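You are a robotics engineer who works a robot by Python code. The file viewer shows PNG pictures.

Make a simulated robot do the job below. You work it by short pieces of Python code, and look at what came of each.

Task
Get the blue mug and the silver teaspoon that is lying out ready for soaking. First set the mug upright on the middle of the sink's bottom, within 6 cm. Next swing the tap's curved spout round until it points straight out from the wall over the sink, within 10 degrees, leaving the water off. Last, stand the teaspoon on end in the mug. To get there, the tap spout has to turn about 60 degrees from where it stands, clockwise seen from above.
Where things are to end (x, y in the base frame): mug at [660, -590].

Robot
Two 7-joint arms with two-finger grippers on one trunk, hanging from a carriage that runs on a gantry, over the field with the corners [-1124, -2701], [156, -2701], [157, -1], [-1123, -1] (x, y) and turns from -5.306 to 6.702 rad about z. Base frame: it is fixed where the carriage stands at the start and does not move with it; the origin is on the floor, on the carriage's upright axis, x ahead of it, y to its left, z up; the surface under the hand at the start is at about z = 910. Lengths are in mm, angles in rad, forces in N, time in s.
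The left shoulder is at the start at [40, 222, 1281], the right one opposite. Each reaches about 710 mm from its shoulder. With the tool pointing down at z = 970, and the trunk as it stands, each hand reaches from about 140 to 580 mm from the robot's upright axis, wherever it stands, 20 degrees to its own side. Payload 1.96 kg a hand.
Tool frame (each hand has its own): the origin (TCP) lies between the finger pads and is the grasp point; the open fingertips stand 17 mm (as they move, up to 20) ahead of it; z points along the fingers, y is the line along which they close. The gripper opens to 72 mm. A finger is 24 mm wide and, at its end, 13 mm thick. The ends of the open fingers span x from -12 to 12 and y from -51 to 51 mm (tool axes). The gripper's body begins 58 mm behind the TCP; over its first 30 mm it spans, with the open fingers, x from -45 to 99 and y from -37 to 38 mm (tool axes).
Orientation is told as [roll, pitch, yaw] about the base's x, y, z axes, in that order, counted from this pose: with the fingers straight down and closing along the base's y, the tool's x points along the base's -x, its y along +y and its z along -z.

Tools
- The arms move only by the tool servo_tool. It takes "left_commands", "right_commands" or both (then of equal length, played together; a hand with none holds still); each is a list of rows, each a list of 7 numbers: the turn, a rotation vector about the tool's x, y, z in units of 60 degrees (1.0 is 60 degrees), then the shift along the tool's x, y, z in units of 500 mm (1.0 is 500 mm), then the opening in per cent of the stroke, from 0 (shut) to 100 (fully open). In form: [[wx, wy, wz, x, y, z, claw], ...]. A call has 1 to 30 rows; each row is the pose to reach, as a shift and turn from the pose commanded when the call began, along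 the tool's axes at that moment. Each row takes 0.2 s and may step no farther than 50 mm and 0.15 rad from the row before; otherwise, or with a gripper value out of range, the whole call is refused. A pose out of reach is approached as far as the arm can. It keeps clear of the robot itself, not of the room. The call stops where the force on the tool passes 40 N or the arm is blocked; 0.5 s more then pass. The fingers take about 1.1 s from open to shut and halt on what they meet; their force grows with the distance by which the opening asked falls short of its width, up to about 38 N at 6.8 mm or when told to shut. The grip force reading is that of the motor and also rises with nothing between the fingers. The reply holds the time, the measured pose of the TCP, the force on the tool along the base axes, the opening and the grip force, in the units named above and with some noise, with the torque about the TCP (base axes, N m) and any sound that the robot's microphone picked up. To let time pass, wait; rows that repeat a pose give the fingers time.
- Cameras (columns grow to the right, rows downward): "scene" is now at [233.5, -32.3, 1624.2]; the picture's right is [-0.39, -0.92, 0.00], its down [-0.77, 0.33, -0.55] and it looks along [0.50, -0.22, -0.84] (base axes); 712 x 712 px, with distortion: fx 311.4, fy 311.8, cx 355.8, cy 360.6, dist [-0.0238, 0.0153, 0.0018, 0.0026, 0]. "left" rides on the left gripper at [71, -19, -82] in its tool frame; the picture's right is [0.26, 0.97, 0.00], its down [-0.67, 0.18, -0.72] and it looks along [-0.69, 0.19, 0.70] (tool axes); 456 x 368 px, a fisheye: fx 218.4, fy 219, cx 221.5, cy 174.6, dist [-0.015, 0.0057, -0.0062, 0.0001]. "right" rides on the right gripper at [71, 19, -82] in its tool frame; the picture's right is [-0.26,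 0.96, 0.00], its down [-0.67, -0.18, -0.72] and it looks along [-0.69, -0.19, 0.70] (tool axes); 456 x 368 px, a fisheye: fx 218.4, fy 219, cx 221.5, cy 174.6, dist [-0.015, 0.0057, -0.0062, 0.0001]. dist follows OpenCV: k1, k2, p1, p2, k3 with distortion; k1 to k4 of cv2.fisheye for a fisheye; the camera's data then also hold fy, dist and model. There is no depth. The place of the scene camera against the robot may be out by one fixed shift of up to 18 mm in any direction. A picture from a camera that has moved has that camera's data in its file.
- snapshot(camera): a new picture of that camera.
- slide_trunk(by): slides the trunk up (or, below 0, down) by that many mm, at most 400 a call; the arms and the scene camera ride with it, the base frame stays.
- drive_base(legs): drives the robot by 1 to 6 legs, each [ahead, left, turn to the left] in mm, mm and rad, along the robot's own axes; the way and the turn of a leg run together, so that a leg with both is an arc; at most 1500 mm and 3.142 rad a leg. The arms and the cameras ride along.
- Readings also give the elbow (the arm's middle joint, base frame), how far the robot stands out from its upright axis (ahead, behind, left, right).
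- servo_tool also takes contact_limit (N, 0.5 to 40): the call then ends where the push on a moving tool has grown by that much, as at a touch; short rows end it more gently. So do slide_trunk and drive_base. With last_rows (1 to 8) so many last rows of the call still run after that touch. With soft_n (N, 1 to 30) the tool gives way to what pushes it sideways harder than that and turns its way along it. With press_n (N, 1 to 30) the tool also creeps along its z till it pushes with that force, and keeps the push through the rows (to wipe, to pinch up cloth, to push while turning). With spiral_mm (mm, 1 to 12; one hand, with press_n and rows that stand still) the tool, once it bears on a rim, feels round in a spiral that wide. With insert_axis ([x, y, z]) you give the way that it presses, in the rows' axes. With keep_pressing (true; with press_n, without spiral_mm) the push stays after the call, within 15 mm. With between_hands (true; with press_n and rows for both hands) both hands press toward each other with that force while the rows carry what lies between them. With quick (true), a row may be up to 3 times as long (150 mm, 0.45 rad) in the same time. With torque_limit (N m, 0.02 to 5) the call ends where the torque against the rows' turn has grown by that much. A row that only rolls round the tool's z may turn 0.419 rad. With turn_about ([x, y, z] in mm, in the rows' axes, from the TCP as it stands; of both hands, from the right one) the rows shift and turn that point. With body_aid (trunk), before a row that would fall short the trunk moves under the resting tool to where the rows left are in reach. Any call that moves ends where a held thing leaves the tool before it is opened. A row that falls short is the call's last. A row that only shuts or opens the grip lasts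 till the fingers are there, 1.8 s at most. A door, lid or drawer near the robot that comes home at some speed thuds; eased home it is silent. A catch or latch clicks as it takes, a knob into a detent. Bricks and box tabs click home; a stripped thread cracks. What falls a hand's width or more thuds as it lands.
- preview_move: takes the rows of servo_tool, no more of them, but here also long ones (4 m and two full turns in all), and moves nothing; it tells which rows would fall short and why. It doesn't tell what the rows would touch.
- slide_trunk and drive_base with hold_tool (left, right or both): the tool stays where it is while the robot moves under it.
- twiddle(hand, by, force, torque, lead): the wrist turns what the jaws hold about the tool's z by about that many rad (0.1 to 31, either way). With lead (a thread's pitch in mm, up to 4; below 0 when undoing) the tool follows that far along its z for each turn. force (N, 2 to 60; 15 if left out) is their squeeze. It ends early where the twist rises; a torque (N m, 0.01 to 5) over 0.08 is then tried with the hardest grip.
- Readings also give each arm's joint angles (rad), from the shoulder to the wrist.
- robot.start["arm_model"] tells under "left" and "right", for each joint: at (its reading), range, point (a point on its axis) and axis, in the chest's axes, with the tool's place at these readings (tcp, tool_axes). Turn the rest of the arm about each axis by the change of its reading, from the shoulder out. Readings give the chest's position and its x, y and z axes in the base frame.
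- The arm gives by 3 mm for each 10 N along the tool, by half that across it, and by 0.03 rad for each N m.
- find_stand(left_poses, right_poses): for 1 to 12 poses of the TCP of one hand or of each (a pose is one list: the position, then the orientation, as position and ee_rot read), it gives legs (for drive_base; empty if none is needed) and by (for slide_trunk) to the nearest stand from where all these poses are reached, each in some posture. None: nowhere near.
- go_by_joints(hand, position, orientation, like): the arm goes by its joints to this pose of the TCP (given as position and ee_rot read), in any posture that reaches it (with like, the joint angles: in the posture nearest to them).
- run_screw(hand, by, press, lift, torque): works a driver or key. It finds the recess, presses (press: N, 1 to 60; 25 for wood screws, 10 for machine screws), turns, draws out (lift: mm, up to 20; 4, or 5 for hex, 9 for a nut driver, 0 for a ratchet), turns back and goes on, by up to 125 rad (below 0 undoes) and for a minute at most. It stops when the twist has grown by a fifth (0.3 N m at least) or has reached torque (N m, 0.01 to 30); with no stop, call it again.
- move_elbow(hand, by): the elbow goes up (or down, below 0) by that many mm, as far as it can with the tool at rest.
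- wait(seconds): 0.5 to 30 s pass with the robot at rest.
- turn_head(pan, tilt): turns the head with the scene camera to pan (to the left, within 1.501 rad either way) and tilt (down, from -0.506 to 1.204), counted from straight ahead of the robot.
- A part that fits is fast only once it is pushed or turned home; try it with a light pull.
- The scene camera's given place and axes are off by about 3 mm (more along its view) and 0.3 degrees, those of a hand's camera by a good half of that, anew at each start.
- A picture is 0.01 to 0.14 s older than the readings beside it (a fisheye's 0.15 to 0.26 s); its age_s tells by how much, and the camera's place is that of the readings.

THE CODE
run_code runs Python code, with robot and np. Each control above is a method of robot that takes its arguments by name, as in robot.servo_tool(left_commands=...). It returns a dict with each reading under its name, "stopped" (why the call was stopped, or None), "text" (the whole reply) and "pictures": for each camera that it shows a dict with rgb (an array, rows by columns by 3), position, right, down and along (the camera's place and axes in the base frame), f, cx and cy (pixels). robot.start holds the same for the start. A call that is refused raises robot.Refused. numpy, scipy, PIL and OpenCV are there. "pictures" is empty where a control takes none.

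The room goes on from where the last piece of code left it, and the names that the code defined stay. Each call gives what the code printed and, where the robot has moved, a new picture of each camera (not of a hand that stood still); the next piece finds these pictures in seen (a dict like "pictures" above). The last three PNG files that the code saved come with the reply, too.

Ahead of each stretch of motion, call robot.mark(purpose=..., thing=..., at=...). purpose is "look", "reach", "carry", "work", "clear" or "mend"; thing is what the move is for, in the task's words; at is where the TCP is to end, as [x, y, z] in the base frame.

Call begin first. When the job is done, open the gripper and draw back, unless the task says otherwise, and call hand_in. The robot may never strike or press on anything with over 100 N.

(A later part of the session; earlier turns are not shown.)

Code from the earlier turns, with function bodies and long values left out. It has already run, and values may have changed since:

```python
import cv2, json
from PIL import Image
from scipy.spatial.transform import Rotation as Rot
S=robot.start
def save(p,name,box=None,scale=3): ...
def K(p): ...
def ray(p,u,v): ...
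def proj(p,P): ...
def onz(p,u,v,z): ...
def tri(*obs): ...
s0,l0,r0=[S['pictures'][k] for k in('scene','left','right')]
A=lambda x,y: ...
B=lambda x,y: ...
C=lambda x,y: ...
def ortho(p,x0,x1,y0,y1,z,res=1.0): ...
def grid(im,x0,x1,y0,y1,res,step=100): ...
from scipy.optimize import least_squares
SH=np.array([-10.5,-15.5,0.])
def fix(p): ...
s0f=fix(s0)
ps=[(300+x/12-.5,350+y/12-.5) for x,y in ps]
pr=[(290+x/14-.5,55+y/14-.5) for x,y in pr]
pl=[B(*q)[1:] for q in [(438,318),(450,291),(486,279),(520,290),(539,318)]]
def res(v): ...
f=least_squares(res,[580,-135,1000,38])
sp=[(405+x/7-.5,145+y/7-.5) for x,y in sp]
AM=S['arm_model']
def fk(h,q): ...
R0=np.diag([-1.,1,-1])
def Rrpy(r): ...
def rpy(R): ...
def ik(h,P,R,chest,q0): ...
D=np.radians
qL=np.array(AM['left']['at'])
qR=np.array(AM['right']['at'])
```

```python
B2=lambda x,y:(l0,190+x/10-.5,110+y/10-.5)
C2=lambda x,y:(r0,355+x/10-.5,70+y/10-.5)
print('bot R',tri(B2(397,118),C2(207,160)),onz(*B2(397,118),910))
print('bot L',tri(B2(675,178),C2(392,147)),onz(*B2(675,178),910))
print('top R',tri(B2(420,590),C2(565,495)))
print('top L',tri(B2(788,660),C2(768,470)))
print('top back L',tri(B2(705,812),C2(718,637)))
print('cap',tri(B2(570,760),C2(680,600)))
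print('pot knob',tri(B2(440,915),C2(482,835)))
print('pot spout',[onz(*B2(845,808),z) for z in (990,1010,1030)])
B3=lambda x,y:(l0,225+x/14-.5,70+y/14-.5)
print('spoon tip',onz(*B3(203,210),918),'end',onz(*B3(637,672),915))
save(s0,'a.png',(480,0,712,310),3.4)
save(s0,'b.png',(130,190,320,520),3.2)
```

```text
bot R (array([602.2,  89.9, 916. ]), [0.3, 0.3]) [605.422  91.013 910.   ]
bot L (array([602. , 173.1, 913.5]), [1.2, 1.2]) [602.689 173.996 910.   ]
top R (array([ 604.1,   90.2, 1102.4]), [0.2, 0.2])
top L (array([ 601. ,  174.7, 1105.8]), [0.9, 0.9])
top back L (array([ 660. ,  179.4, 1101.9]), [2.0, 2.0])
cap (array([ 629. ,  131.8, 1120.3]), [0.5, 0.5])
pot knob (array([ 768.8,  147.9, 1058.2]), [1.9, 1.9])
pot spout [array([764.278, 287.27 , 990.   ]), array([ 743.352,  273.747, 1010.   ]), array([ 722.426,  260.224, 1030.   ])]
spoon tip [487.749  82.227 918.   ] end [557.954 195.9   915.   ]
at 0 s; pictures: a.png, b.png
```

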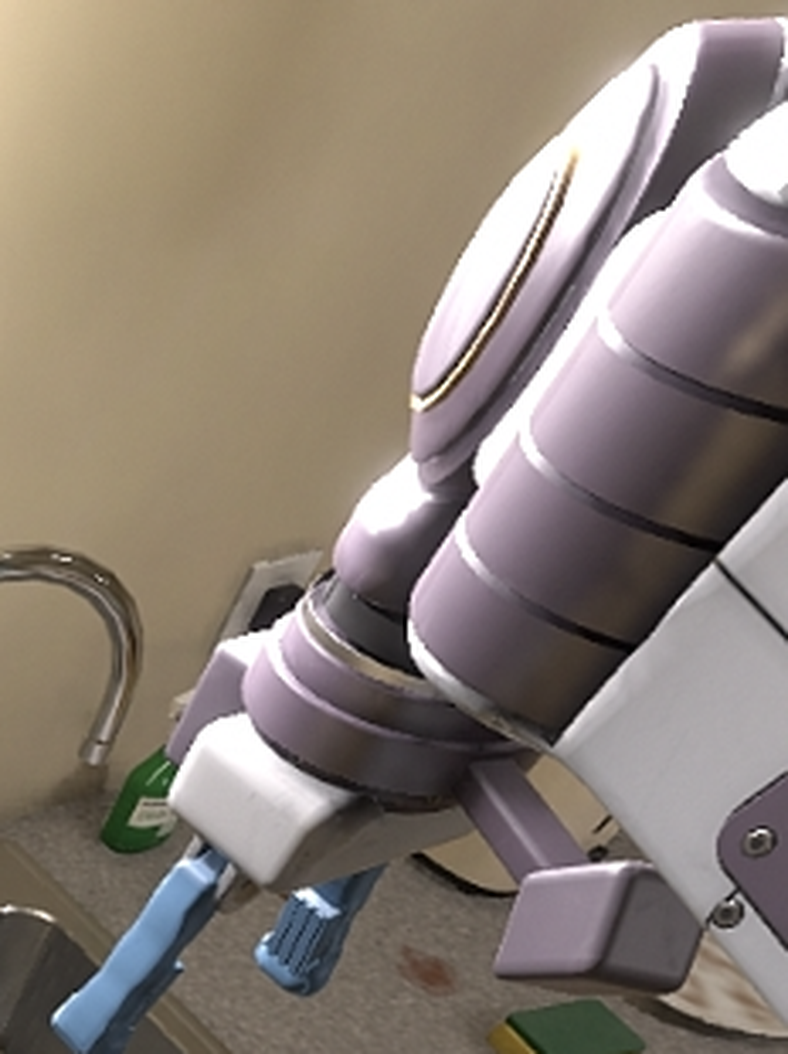

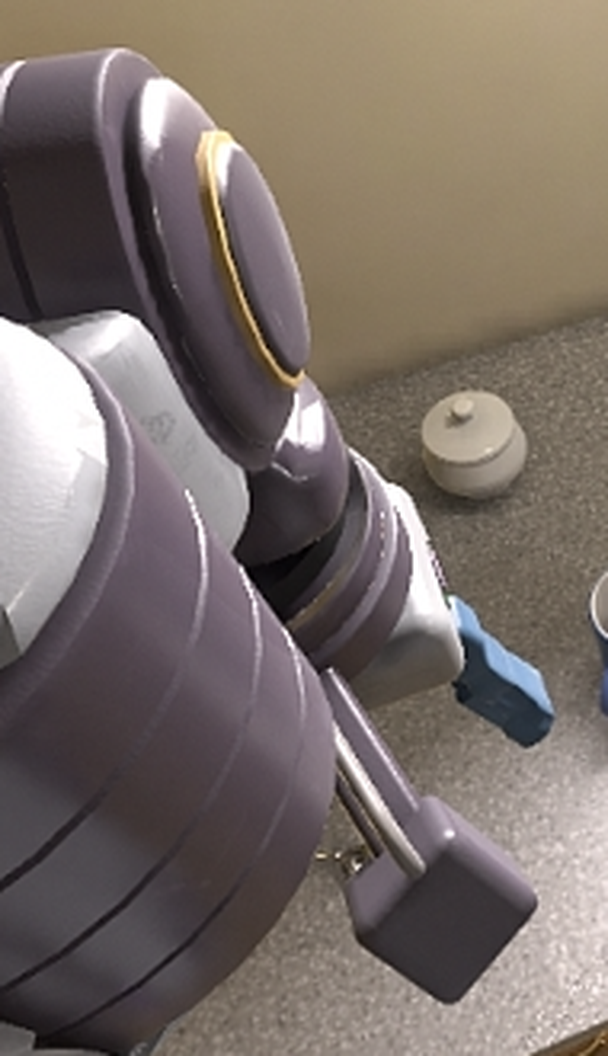

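```python
last=dict(S)
def upd(r):
    last.update({k:v for k,v in r.items() if k!='pictures'}); return r
def pose(h): return np.array(last[h+'_position'],float),Rrpy(last[h+'_ee_rot'])
def show(r,hs=('left','right')):
    print('stopped:',r.get('stopped'),'t',r.get('time'))
    for h in hs: print(h,r.get(h+'_position'),np.degrees(r.get(h+'_ee_rot')).round(1),'F',r.get(h+'_contact_force'),'T',r.get(h+'_wrist_torque'),'w',r.get(h+'_width'),r.get(h+'_gripper_force'),'q',r.get(h+'_joint angles'),'el',r.get(h+'_elbow'))
    print('base',r.get('robot x, y, heading'),'chest',r.get('chest position'))
def rows(h,poses):
    P0,Rc=pose(h);out=[]
    for P,R,g in poses:
        out.append([float(v) for v in np.r_[Rot.from_matrix(Rc.T@R).as_rotvec()/D(60),Rc.T@(np.array(P)-P0)/500,g]])
    return out
robot.mark(purpose='reach',thing='silver teaspoon',at=[545,176,932])
r=upd(robot.drive_base(legs=[[147,0,0]]));print(r['text'])
r=upd(robot.slide_trunk(by=-110));show(r)
```

```text
time: 1.6
left_position: [514.3, 3.2, 1355.6]
left_ee_rot: [-0.001, 0.001, -0.001]
left_contact_force: [-0.2, 0.4, 0.3]
left_wrist_torque: [0.01, 0.03, 0.0]
left_width: 71.9
left_gripper_force: 0.0
left_joint angles: [2.81, -0.241, 0.656, 1.197, 0.553, -1.534, 0.14]
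left_elbow: [287.0, 141.4, 1508.9]
right_position: [529.7, -342.2, 1386.0]
right_ee_rot: [-0.001, 0.0, 0.001]
right_contact_force: [-0.5, 0.0, 0.7]
right_wrist_torque: [0.04, 0.02, 0.0]
right_width: 72.1
right_gripper_force: 0.1
right_joint angles: [2.873, 0.058, -0.246, 1.274, 0.468, -1.597, -0.719]
right_elbow: [284.9, -244.3, 1523.5]
trunk travel left (down, up): [-604.0, 236.0]
robot x, y, heading: [145.1, -0.8, 0.001]
stands out: [432.0, 94.0, 284.0, 392.0]
chest position: [146.2, -0.5, 1281.3]
chest axes: [[1.0, 0.0, 0.0001], [0.0, 1.0, 0.0], [-0.0001, 0.0, 1.0]]
head pan, tilt: [-0.405, 0.991]
stopped: None t 3.5
left [515.7, 3.3, 1246.9] [-0.1  0.1 -0.1] F [0.2, -0.8, -0.6] T [0.01, 0.01, 0.0] w 71.9 0.0 q [2.812, -0.241, 0.654, 1.194, 0.546, -1.536, 0.145] el [287.8, 143.2, 1400.8]
right [531.8, -341.0, 1275.9] [-0.1  0.   0.1] F [-0.9, 0.3, -0.6] T [0.02, -0.01, 0.01] w 72.1 0.1 q [2.876, 0.058, -0.25, 1.274, 0.443, -1.597, -0.7] el [281.8, -244.3, 1413.6]
base [145.5, -0.8, 0.001] chest [146.1, -0.2, 1170.3]
at 4 s; pictures: scene, right, left
```

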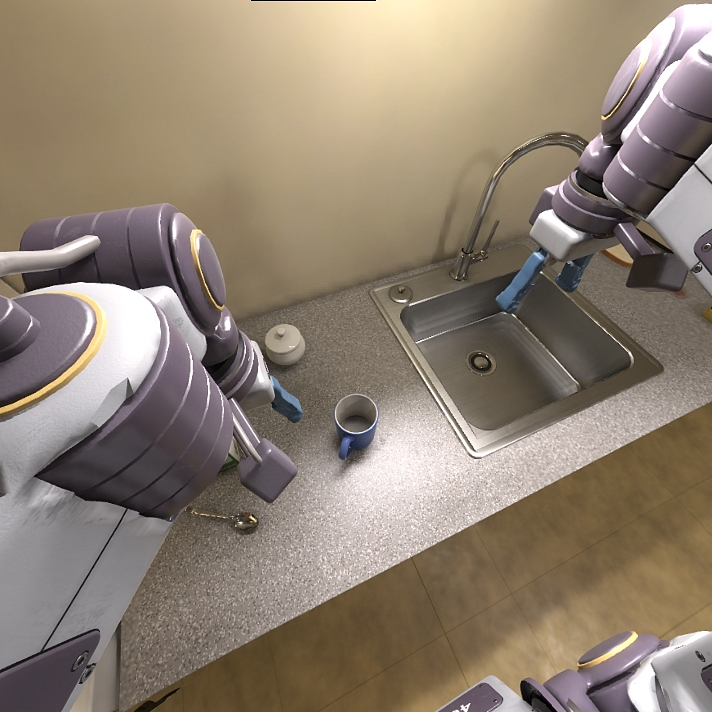

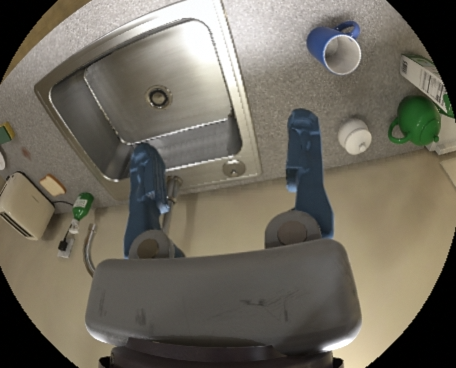

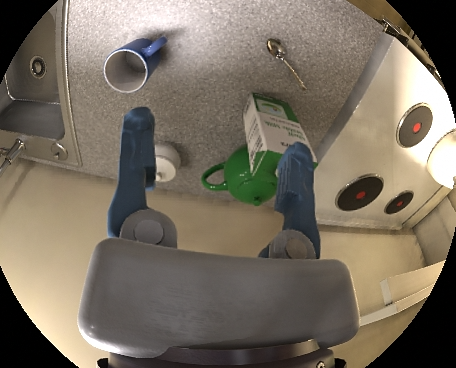

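```python
s1,l1,r1=[seen[k] for k in('scene','left','right')]; s1f=fix(s1)
def overlay(p,name,box,scale,curves=(),pts=()):
    im=Image.fromarray(np.asarray(p['rgb']).astype(np.uint8)).crop(box)
    im=np.array(im.resize((int(im.width*scale),int(im.height*scale)),Image.LANCZOS))
    T=lambda P:((proj(p,P)+.5-np.array(box[:2]))*scale).round().astype(np.int32)
    for c in curves: cv2.polylines(im,[T(c)],False,(255,0,0),1,cv2.LINE_AA)
    for P in pts: cv2.drawMarker(im,tuple(int(v) for v in T(P)[0]),(0,255,0),cv2.MARKER_CROSS,12,1)
    if name: Image.fromarray(im).save(name)
    return im
def circ(c,r): 
    t=np.linspace(0,2*np.pi,60); return np.array(c)+r*np.stack([np.cos(t),np.sin(t),0*t],1)
cs=[circ([574,-137,1006.5],37.5),circ([574,-137,910],37.5)]
Image.fromarray(np.hstack([overlay(s1f,None,(320,385,395,465),6,cs),overlay(l1,None,(97,25,172,105),6,cs),overlay(r1,None,(297,10,372,90),6,cs)])).save('a.png')
pp=[[488,82,918],[558,196,915]]
overlay(s1f,'b.png',(175,490,275,550),11,pts=pp)
overlay(l1,'c.png',(245,25,320,110),11,pts=pp+[[602,174,910],[602,90,910]]);
```

```text
at 4 s; pictures: a.png, b.png, c.png
```

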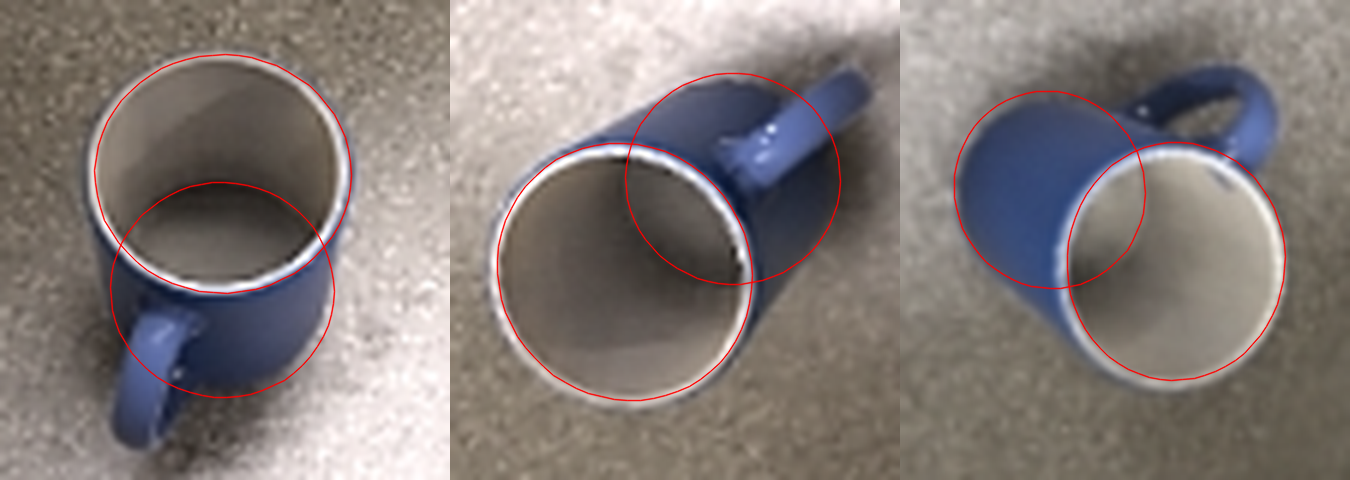

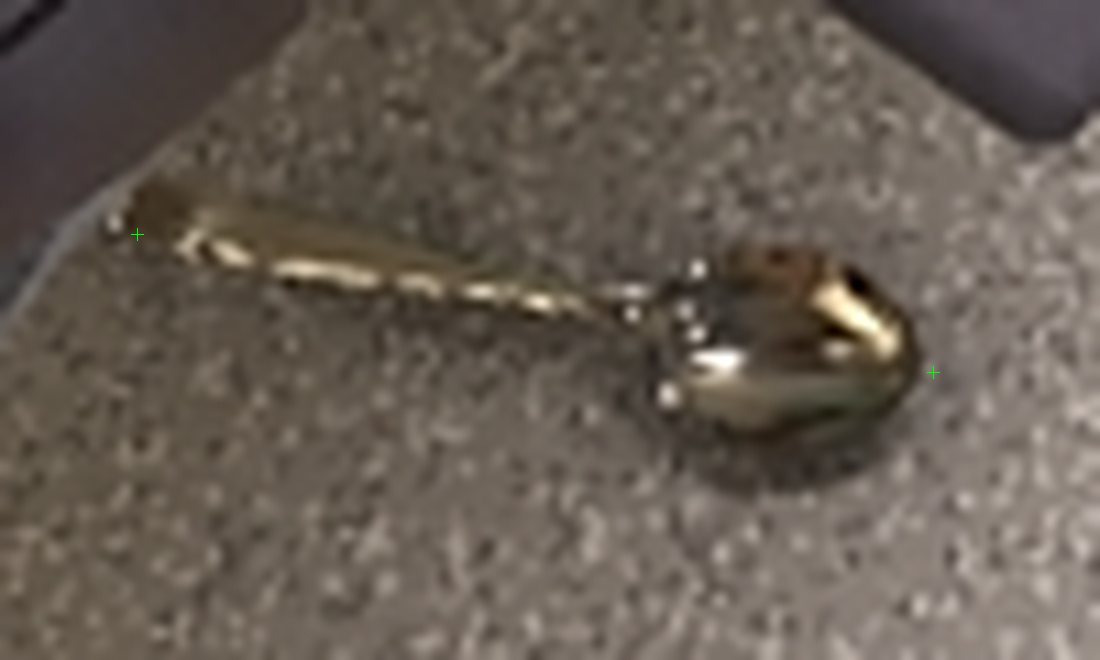

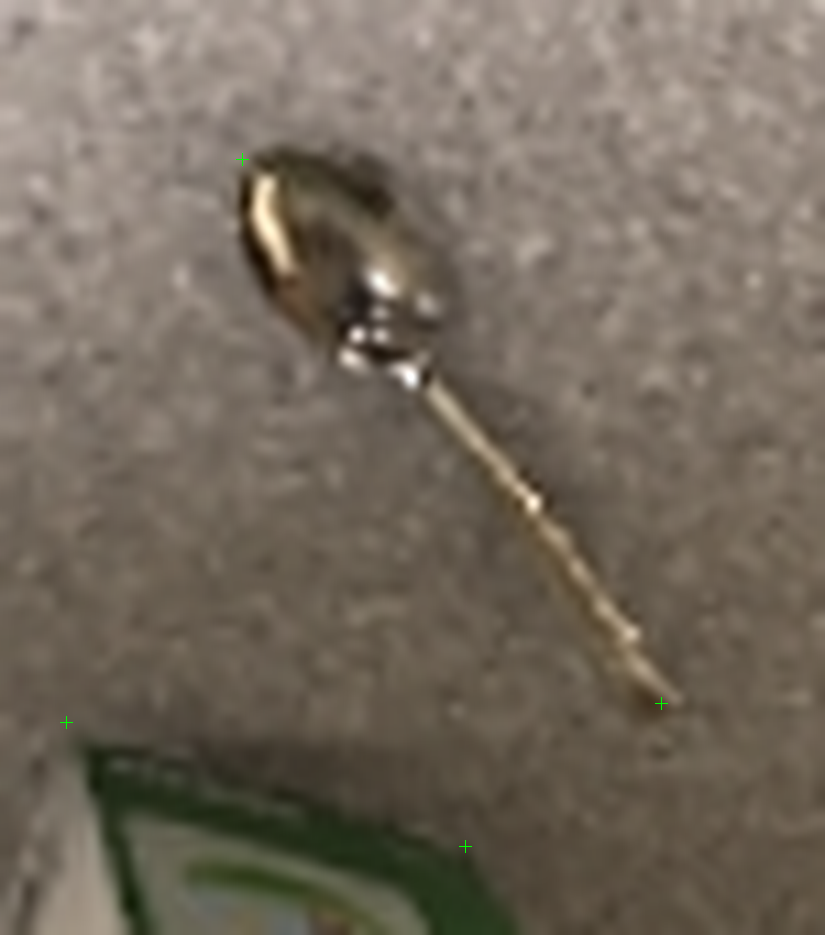

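```python
from scipy.interpolate import PchipInterpolator
def path(h,keys,g0=None,vmax=42,wmax=.125,nmin=3,start=None):
    """keys: list of (P, rpy, opening%); smooth path through them from the present pose"""
    P0,Rc=pose(h) if start is None else start
    if g0 is None: g0=GR[h]
    Kp=[np.r_[P0,rpy(Rc),g0]]+[np.r_[np.array(P,float),e,g] for P,e,g in keys]; Kp=np.array(Kp)
    dist=lambda a,b:max(np.linalg.norm(a[:3]-b[:3])/vmax,Rot.from_matrix(Rrpy(a[3:6]).T@Rrpy(b[3:6])).magnitude()/wmax,1e-6)
    t=np.r_[0,np.cumsum([dist(a,b) for a,b in zip(Kp,Kp[1:])])]
    f=PchipInterpolator(t,Kp); tt=np.linspace(0,t[-1],200); X=f(tt)
    s=np.r_[0,np.cumsum([dist(a,b) for a,b in zip(X,X[1:])])]
    n=nmin
    while True:
        v=np.minimum(1,np.minimum((np.arange(n)+1)/2.5,(n-np.arange(n))/3.))
        if v.sum()>=s[-1]:break
        n+=1
    X=f(np.interp(np.cumsum(v)/v.sum()*s[-1],s,tt))
    return [(x[:3],Rrpy(x[3:6]),float(np.clip(x[6],0,100))) for x in X]
GR={'left':100,'right':100}
def go(h,ps,**kw):
    r=upd(robot.servo_tool(**{h+'_commands':rows(h,ps)},**kw)); GR[h]=ps[-1][2]; show(r,(h,)); return r
def prev(h,ps): print(robot.preview_move(**{h+'_commands':rows(h,ps)})['text'])
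def boxpts(a,b,n=6): return np.stack(np.meshgrid(*[np.linspace(a[i],b[i],n) for i in range(3)]),-1).reshape(-1,3)
HP={h:np.vstack([boxpts([-45,-38,-110],[40,38,-58],9),boxpts([55,min(s*38,-s*2),-115],[99,max(s*38,-s*2),-60]),boxpts([-12,-35,-58],[12,35,0])]) for h,s in(('left',-1),('right',1))}
def dbox(P,a,b): return np.linalg.norm(np.maximum(0,np.maximum(np.array(a)-P,P-np.array(b))),axis=-1)
def check(h,ps,boxes,q=None,ch=None):
    q=np.array(last[h+'_joint angles']) if q is None else q; ch=np.array(last['chest position']) if ch is None else ch
    for P,R,g in ps:
        q,e,J=ik(h,P,R,ch,q); W=P+HP[h]@R.T; fa=np.linspace(J[3],J[5],10)
        print(P.round(),np.degrees(rpy(R)).round(),round(g),'hand',round(min(dbox(W,*b).min() for b in boxes)),'arm',round(min(dbox(fa,*b).min() for b in boxes)-55),'err',round(e,1),q.round(2))
    return q
carton=([602,90,900],[663,177,1110]);pot=([700,60,900],[850,290,1060])
u=np.array([71,112.5,0]);u/=np.linalg.norm(u);n=np.array([u[1],-u[0],0]);yawS=np.arctan2(u[1],u[0])
G=np.array([559,196.5,910])-24*u
eS=[0,D(35),yawS]
ps=path('left',[([495,150,1130],[0,D(17),D(42)],65),(G-14*n+[0,0,68],eS,42)])
check('left',ps,[carton,pot]);prev('left',ps)
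```

```text
[ 513.   13. 1245.] [-0.  1.  3.] 98 hand 161 arm 274 err 0.0 [ 2.82 -0.22  0.65  1.23  0.57 -1.53  0.16]
[ 508.   33. 1239.] [-0.  2.  8.] 95 hand 157 arm 265 err 0.0 [ 2.84 -0.16  0.66  1.32  0.62 -1.5   0.19]
[ 503.   58. 1228.] [-0.  3. 14.] 90 hand 150 arm 251 err 0.0 [ 2.85 -0.08  0.66  1.42  0.68 -1.45  0.23]
[ 499.   81. 1214.] [-0.  6. 20.] 86 hand 135 arm 235 err 0.0 [ 2.84  0.01  0.67  1.51  0.73 -1.4   0.29]
[ 497.  102. 1196.] [-0.  8. 26.] 81 hand 116 arm 215 err 0.0 [ 2.81  0.1   0.67  1.6   0.76 -1.35  0.35]
[ 495.  122. 1175.] [-0. 11. 32.] 75 hand 100 arm 192 err 0.0 [ 2.77  0.2   0.67  1.67  0.79 -1.28  0.42]
[ 495.  139. 1150.] [-0. 14. 38.] 69 hand 85 arm 165 err 0.0 [ 2.72  0.3   0.67  1.74  0.79 -1.21  0.49]
[ 495.  153. 1122.] [ 0. 18. 43.] 63 hand 65 arm 135 err 0.0 [ 2.65  0.4   0.66  1.79  0.78 -1.14  0.56]
[ 501.  165. 1087.] [-0. 22. 48.] 57 hand 35 arm 98 err 0.0 [ 2.55  0.49  0.64  1.8   0.75 -1.07  0.61]
[ 511.  174. 1051.] [-0. 27. 52.] 52 hand 32 arm 65 err 0.0 [ 2.43  0.54  0.62  1.76  0.7  -1.02  0.62]
[ 523.  180. 1015.] [ 0. 31. 55.] 47 hand 29 arm 42 err 0.0 [ 2.29  0.58  0.61  1.69  0.64 -1.    0.62]
[530. 183. 990.] [-0. 34. 57.] 44 hand 25 arm 36 err 0.0 [ 2.19  0.59  0.61  1.63  0.6  -1.    0.61]
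[534. 184. 978.] [ 0. 35. 58.] 42 hand 23 arm 37 err 0.0 [ 2.14  0.59  0.61  1.59  0.58 -1.    0.61]
every row is in reach
at 4 s; pictures: scene
```

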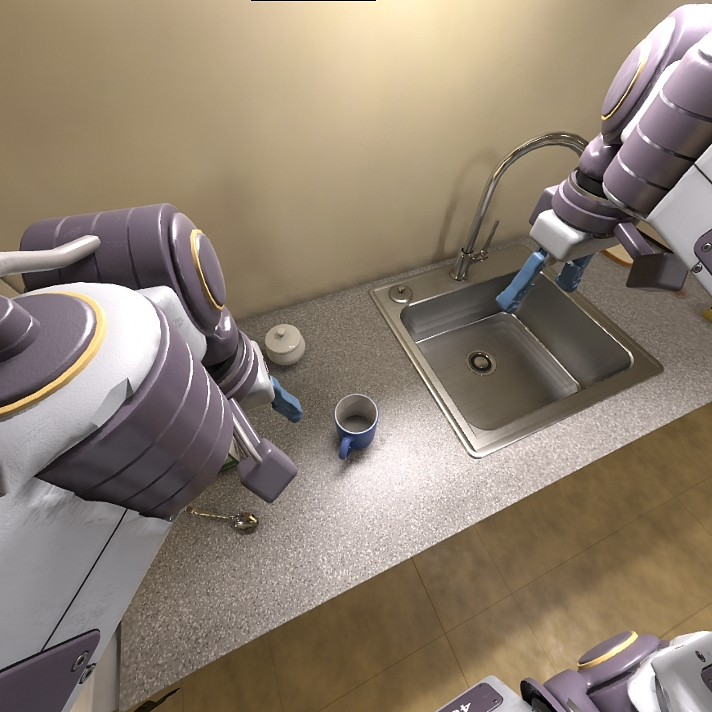

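```python
robot.mark(purpose='reach',thing='silver teaspoon',at=[546,176,933])
r=go('left',ps);print(r['pictures'].keys())
l2=robot.snapshot(camera='left')['pictures']['left'];s2=robot.snapshot(camera='scene')['pictures']['scene'];s2f=fix(s2)
P,R=pose('left');w=last['left_width']/2
pp=[[488,84,918],[559,196.5,915]]
overlay(l2,'a.png',(130,0,330,230),4.5,pts=pp+[[602,174,910],[602,90,910]],curves=[P+np.array([[-12,s*w,-15],[-12,s*w,19],[12,s*w,19],[12,s*w,-15]])@R.T for s in(1,-1)])
overlay(s2f,'b.png',(60,380,290,580),4.5,pts=pp);
```

```text
stopped: None t 6.8
left [535.0, 184.5, 976.7] [-0.1 34.7 57.6] F [0.4, 0.8, 1.1] T [-0.02, 0.0, 0.02] w 30.7 0.0 q [2.145, 0.599, 0.611, 1.599, 0.579, -0.993, 0.604] el [385.7, 353.6, 1272.7]
base [145.5, -0.8, 0.001] chest [146.1, -0.2, 1170.3]
dict_keys([])
at 7 s; pictures: scene, left, a.png, b.png
```

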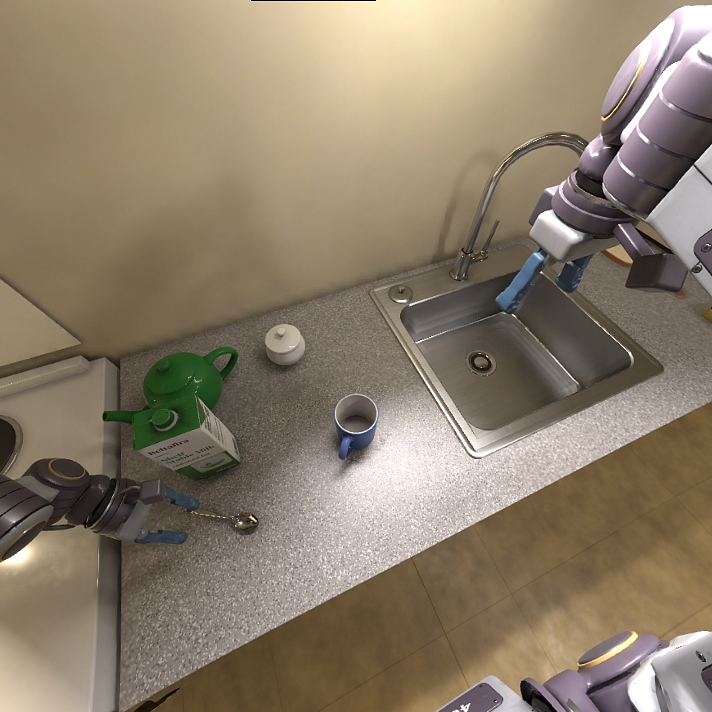

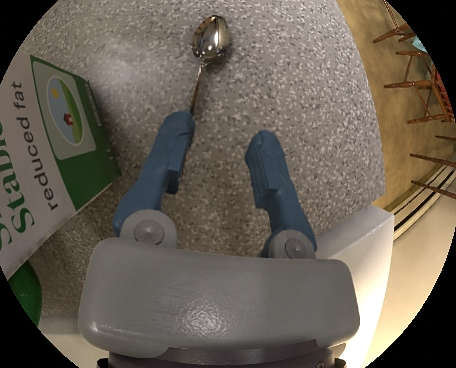

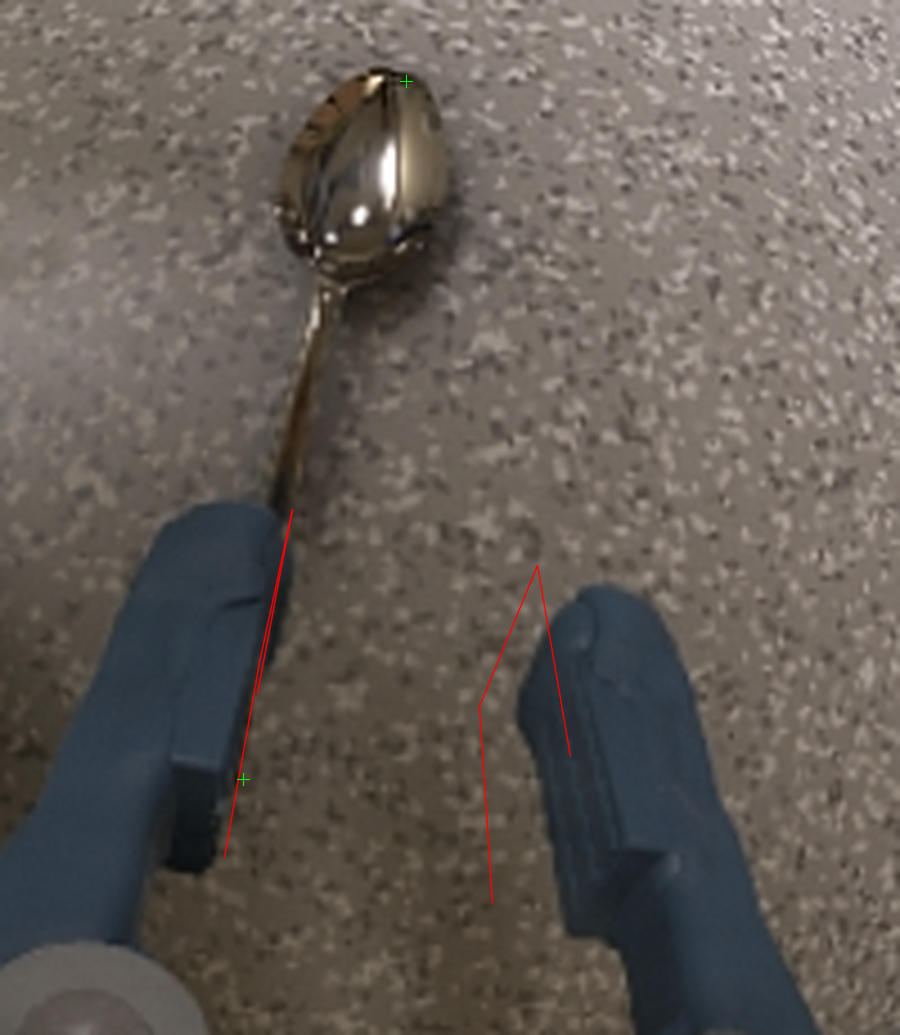

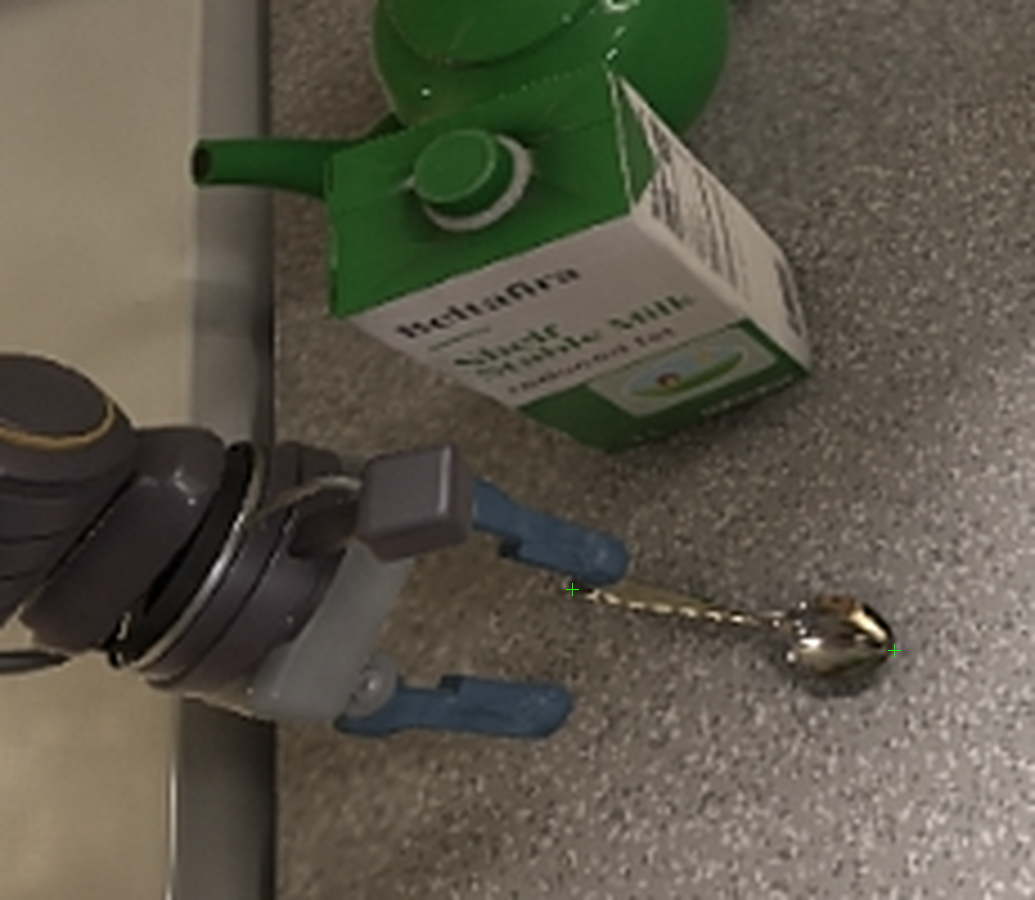

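```python
E=lambda x,y:(l2,130+x/4.5-.5,0+y/4.5-.5)
F_=lambda x,y:(s1f,175+x/11-.5,490+y/11-.5)
H_=lambda x,y:(l1,245+x/11-.5,25+y/11-.5)
print('tip',tri(E(388,68),H_(250,160)),tri(E(388,68),F_(922,362),H_(250,160)))
print('neck',tri(E(332,292),H_(410,370)),tri(E(332,292),F_(632,308),H_(410,370)))
for q,z in(((388,68),921),((332,292),922),((305,400),921),((286,495),919)):
    X=onz(*E(*q),z);print(X,'along',(X-G)@u,'perp',(X-G)@n)
print('carton corner',onz(l2,122,175,910),onz(l2,88,82,910))
P,R=pose('left')
for uv in((149,230.5),(294,248),(178,112),(263,130)):
    o,d=ray(l2,*uv);o=R.T@(o-P);d=R.T@d;print(uv,[ (o+d*(x-o[0])/d[0]).round(1) for x in(8,12)])
overlay(l2,'a.png',(100,95,330,275),5);
# counter height from the speckle, two views
for z in range(902,920,2):
    a=cv2.cvtColor(ortho(l2,420,500,120,220,z,.5),cv2.COLOR_RGB2GRAY).astype(np.float32)
    o=[]
    for p in (l1,s1f):
        b=cv2.cvtColor(ortho(p,420,500,120,220,z,.5),cv2.COLOR_RGB2GRAY).astype(np.float32)
        hp=lambda i:cv2.GaussianBlur(i,(0,0),2)-cv2.GaussianBlur(i,(0,0),8)
        m=cv2.matchTemplate(hp(b),hp(a)[25:-25,25:-25],cv2.TM_CCOEFF_NORMED);_,mx,_,loc=cv2.minMaxLoc(m);o.append((round(mx,2),(25-loc[1])*.5,(25-loc[0])*.5))
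    print(z,o)
```

```text
tip (array([489. ,  82. , 919.8]), [1.8, 1.8]) (array([489.2,  82.3, 920.4]), [1.8, 0.5, 1.9])
neck (array([514.5, 122.1, 919.2]), [0.8, 0.8]) (array([514.6, 122.4, 920.1]), [0.9, 0.7, 1.0])
[491.048  81.71  921.   ] along -109.34074625072321 perp 3.7992626743992273
[515.701 122.42  922.   ] along -61.756519900719226 perp 2.9210297725418424
[526.229 138.928 921.   ] along -42.17650128812239 perp 3.0134510932480048
[534.581 153.016 919.   ] along -25.805631038003895 perp 2.557375865580603
carton corner [609.151 179.742 910.   ] [610.088  92.904 910.   ]
(149, 230.5) [array([  8. , -23.4, -50.4]), array([ 12. , -23. , -52.5])]
(294, 248) [array([  8. ,  28.8, -50.5]), array([ 12. ,  26. , -52.6])]
(178, 112) [array([  8. , -24.5,  23. ]), array([ 12. , -24. ,  16.3])]
(263, 130) [array([ 8. , 26.5, 24.5]), array([12. , 23.8, 17.7])]
902 [(0.71, 1.0, 4.0), (0.66, 4.0, 3.0)]
904 [(0.74, 0.0, 3.0), (0.7, 3.0, 2.0)]
906 [(0.77, -1.0, 2.0), (0.76, 1.5, 1.5)]
908 [(0.79, -2.0, 1.0), (0.81, 0.5, 1.0)]
910 [(0.8, -3.0, 0.5), (0.85, -0.5, 0.0)]
912 [(0.82, -4.0, -0.5), (0.89, -2.0, -0.5)]
914 [(0.83, -5.0, -1.5), (0.91, -3.0, -1.5)]
916 [(0.82, -6.0, -2.5), (0.91, -4.5, -2.0)]
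918 [(0.81, -7.0, -3.0), (0.88, -5.5, -3.0)]
at 7 s; pictures: a.png
```

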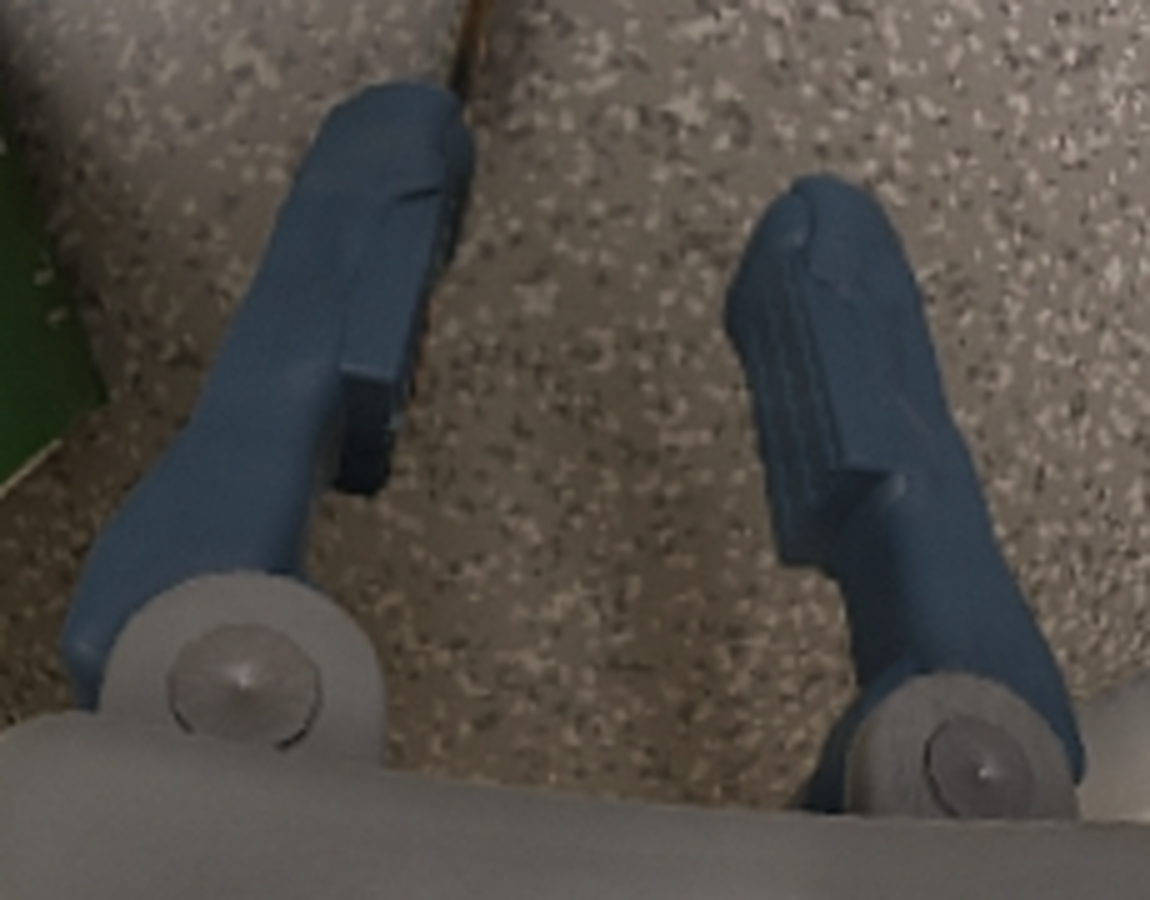

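```python
G2=G-5*u+3.0*n
ps=path('left',[(G2-1*n+[0,0,44],eS,40),(G2+[0,0,27],eS,38)],vmax=18)
r=go('left',ps)
l3=robot.snapshot(camera='left')['pictures']['left'];s3f=fix(robot.snapshot(camera='scene')['pictures']['scene'])
P,R=pose('left')
ln=lambda z:np.array([G+2.7*n+a*u+[0,0,z] for a in np.linspace(-62,24,10)])
overlay(l3,'a.png',(140,0,320,230),4.5,pts=list(ln(10)[[0]])+list(ln(3)[[-1]]))
overlay(s3f,'b.png',(130,450,270,560),7);
```

```text
stopped: None t 8.2
left [544.7, 171.2, 937.6] [-0.1 35.3 57.8] F [-0.1, 0.0, -0.9] T [0.01, -0.01, -0.02] w 27.0 0.1 q [1.997, 0.541, 0.635, 1.506, 0.515, -0.951, 0.614] el [403.4, 338.6, 1246.4]
base [145.5, -0.8, 0.001] chest [146.1, -0.2, 1170.3]
at 8 s; pictures: scene, left, a.png, b.png
```

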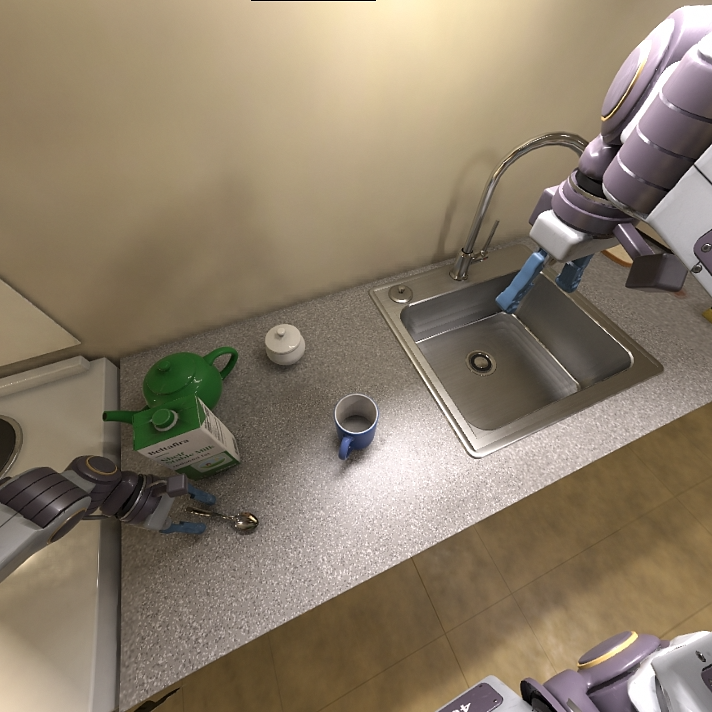

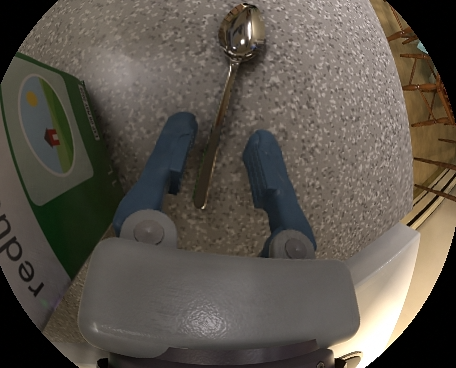

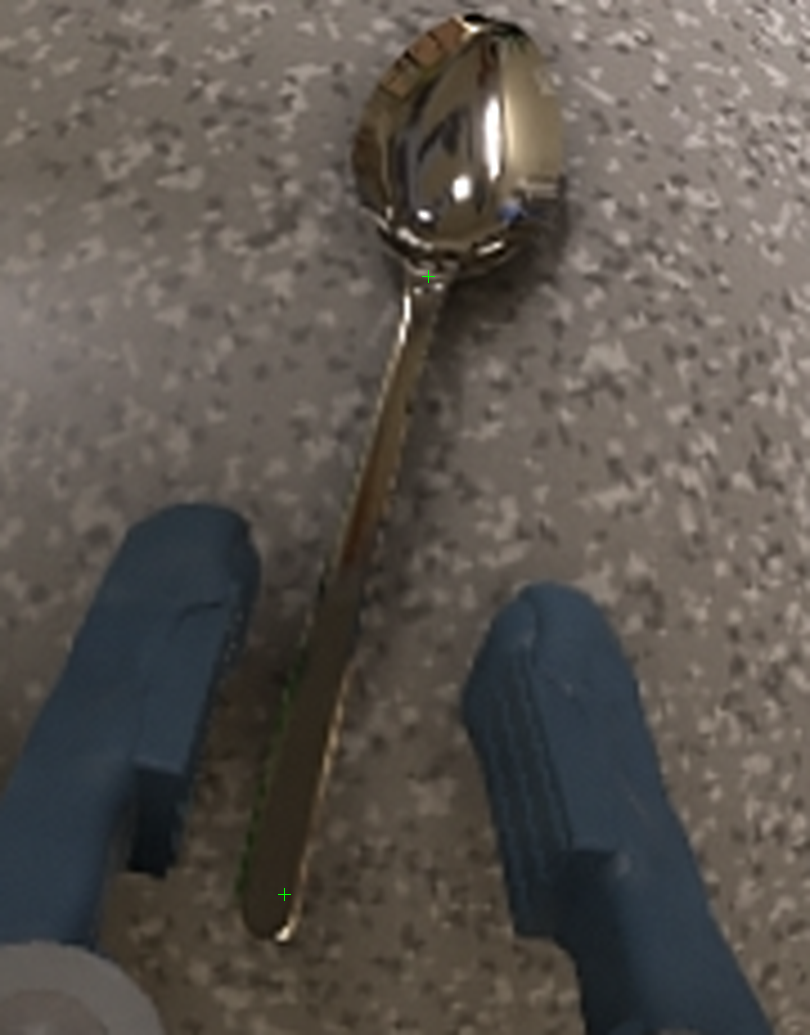

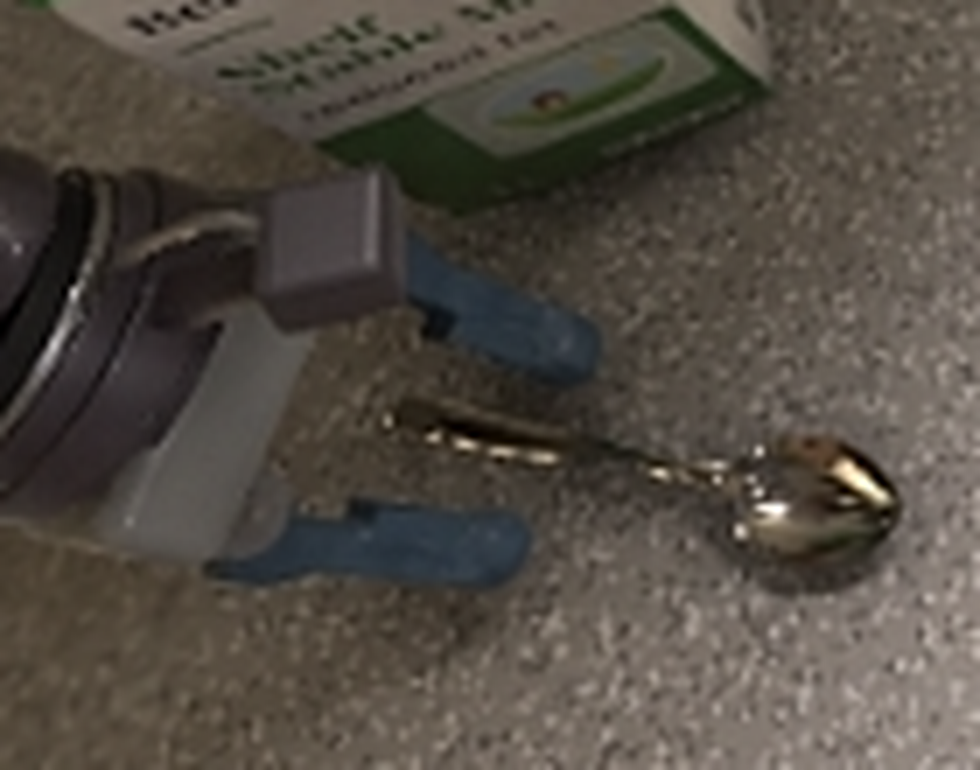

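```python
P,R=pose('left')
ps=[(P+n*min(2,0.7*(i+1))+[0,0,-1.2*(i+1)],R,38) for i in range(10)]
r=go('left',ps,contact_limit=3);print(r['text'][:400])
```

```text
stopped: stopped in row 8 (left hand): the force on the tool changed by as much as was asked; the commanded pose now lies on the row's line, as far along as the tool got t 10.3
left [546.4, 169.7, 930.1] [-0.1 35.1 57.9] F [0.3, 0.5, 0.1] T [0.0, 0.02, 0.01] w 27.0 0.3 q [1.972, 0.531, 0.637, 1.487, 0.504, -0.946, 0.614] el [408.0, 336.9, 1240.9]
base [145.5, -0.8, 0.001] chest [146.1, -0.2, 1170.2]
time: 10.3
left_position: [546.4, 169.7, 930.1]
left_ee_rot: [-0.001, 0.613, 1.011]
left_contact_force: [0.3, 0.5, 0.1]
left_wrist_torque: [0.0, 0.02, 0.01]
left_width: 27.0
left_gripper_force: 0.3
left_joint angles: [1.972, 0.531, 0.637, 1.487, 0.504, -0.946, 0.614]
left_elbow: [408.0, 336.9, 1240.9]
right_position: [531.7, -341.0, 1275.4]
right_ee_rot: [0.001, 0.0, 0.001]
right_contact_force: [-
at 10 s; pictures: scene, left
```

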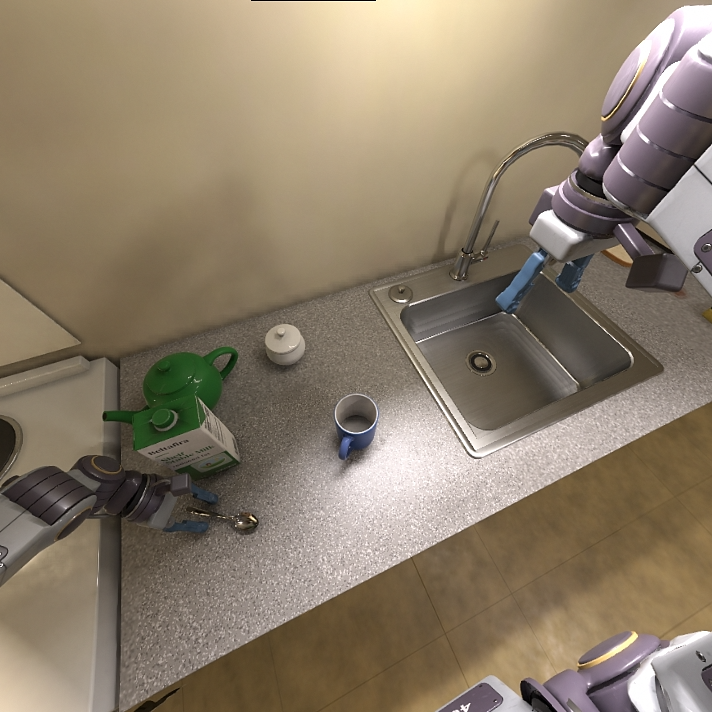

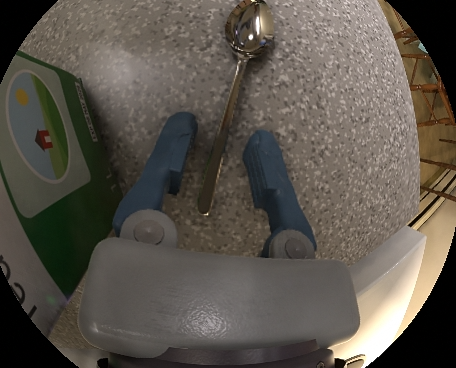

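```python
l4=seen['left']
P,R=pose('left')
r=go('left',[(P,R,0)])
l5=robot.snapshot(camera='left')['pictures']['left']
Image.fromarray(np.hstack([overlay(l4,None,(160,0,300,230),4),overlay(l5,None,(160,0,300,230),4)])).save('a.png')
```

```text
stopped: None t 11.7
left [546.1, 169.6, 931.7] [-0.1 35.2 57.8] F [-2.2, 0.9, 5.6] T [-0.01, 0.01, -0.01] w 0.0 32.8 q [1.979, 0.534, 0.637, 1.491, 0.506, -0.949, 0.614] el [408.5, 340.1, 1242.5]
base [145.5, -0.8, 0.001] chest [146.2, -0.1, 1170.3]
at 12 s; pictures: scene, left, a.png
```

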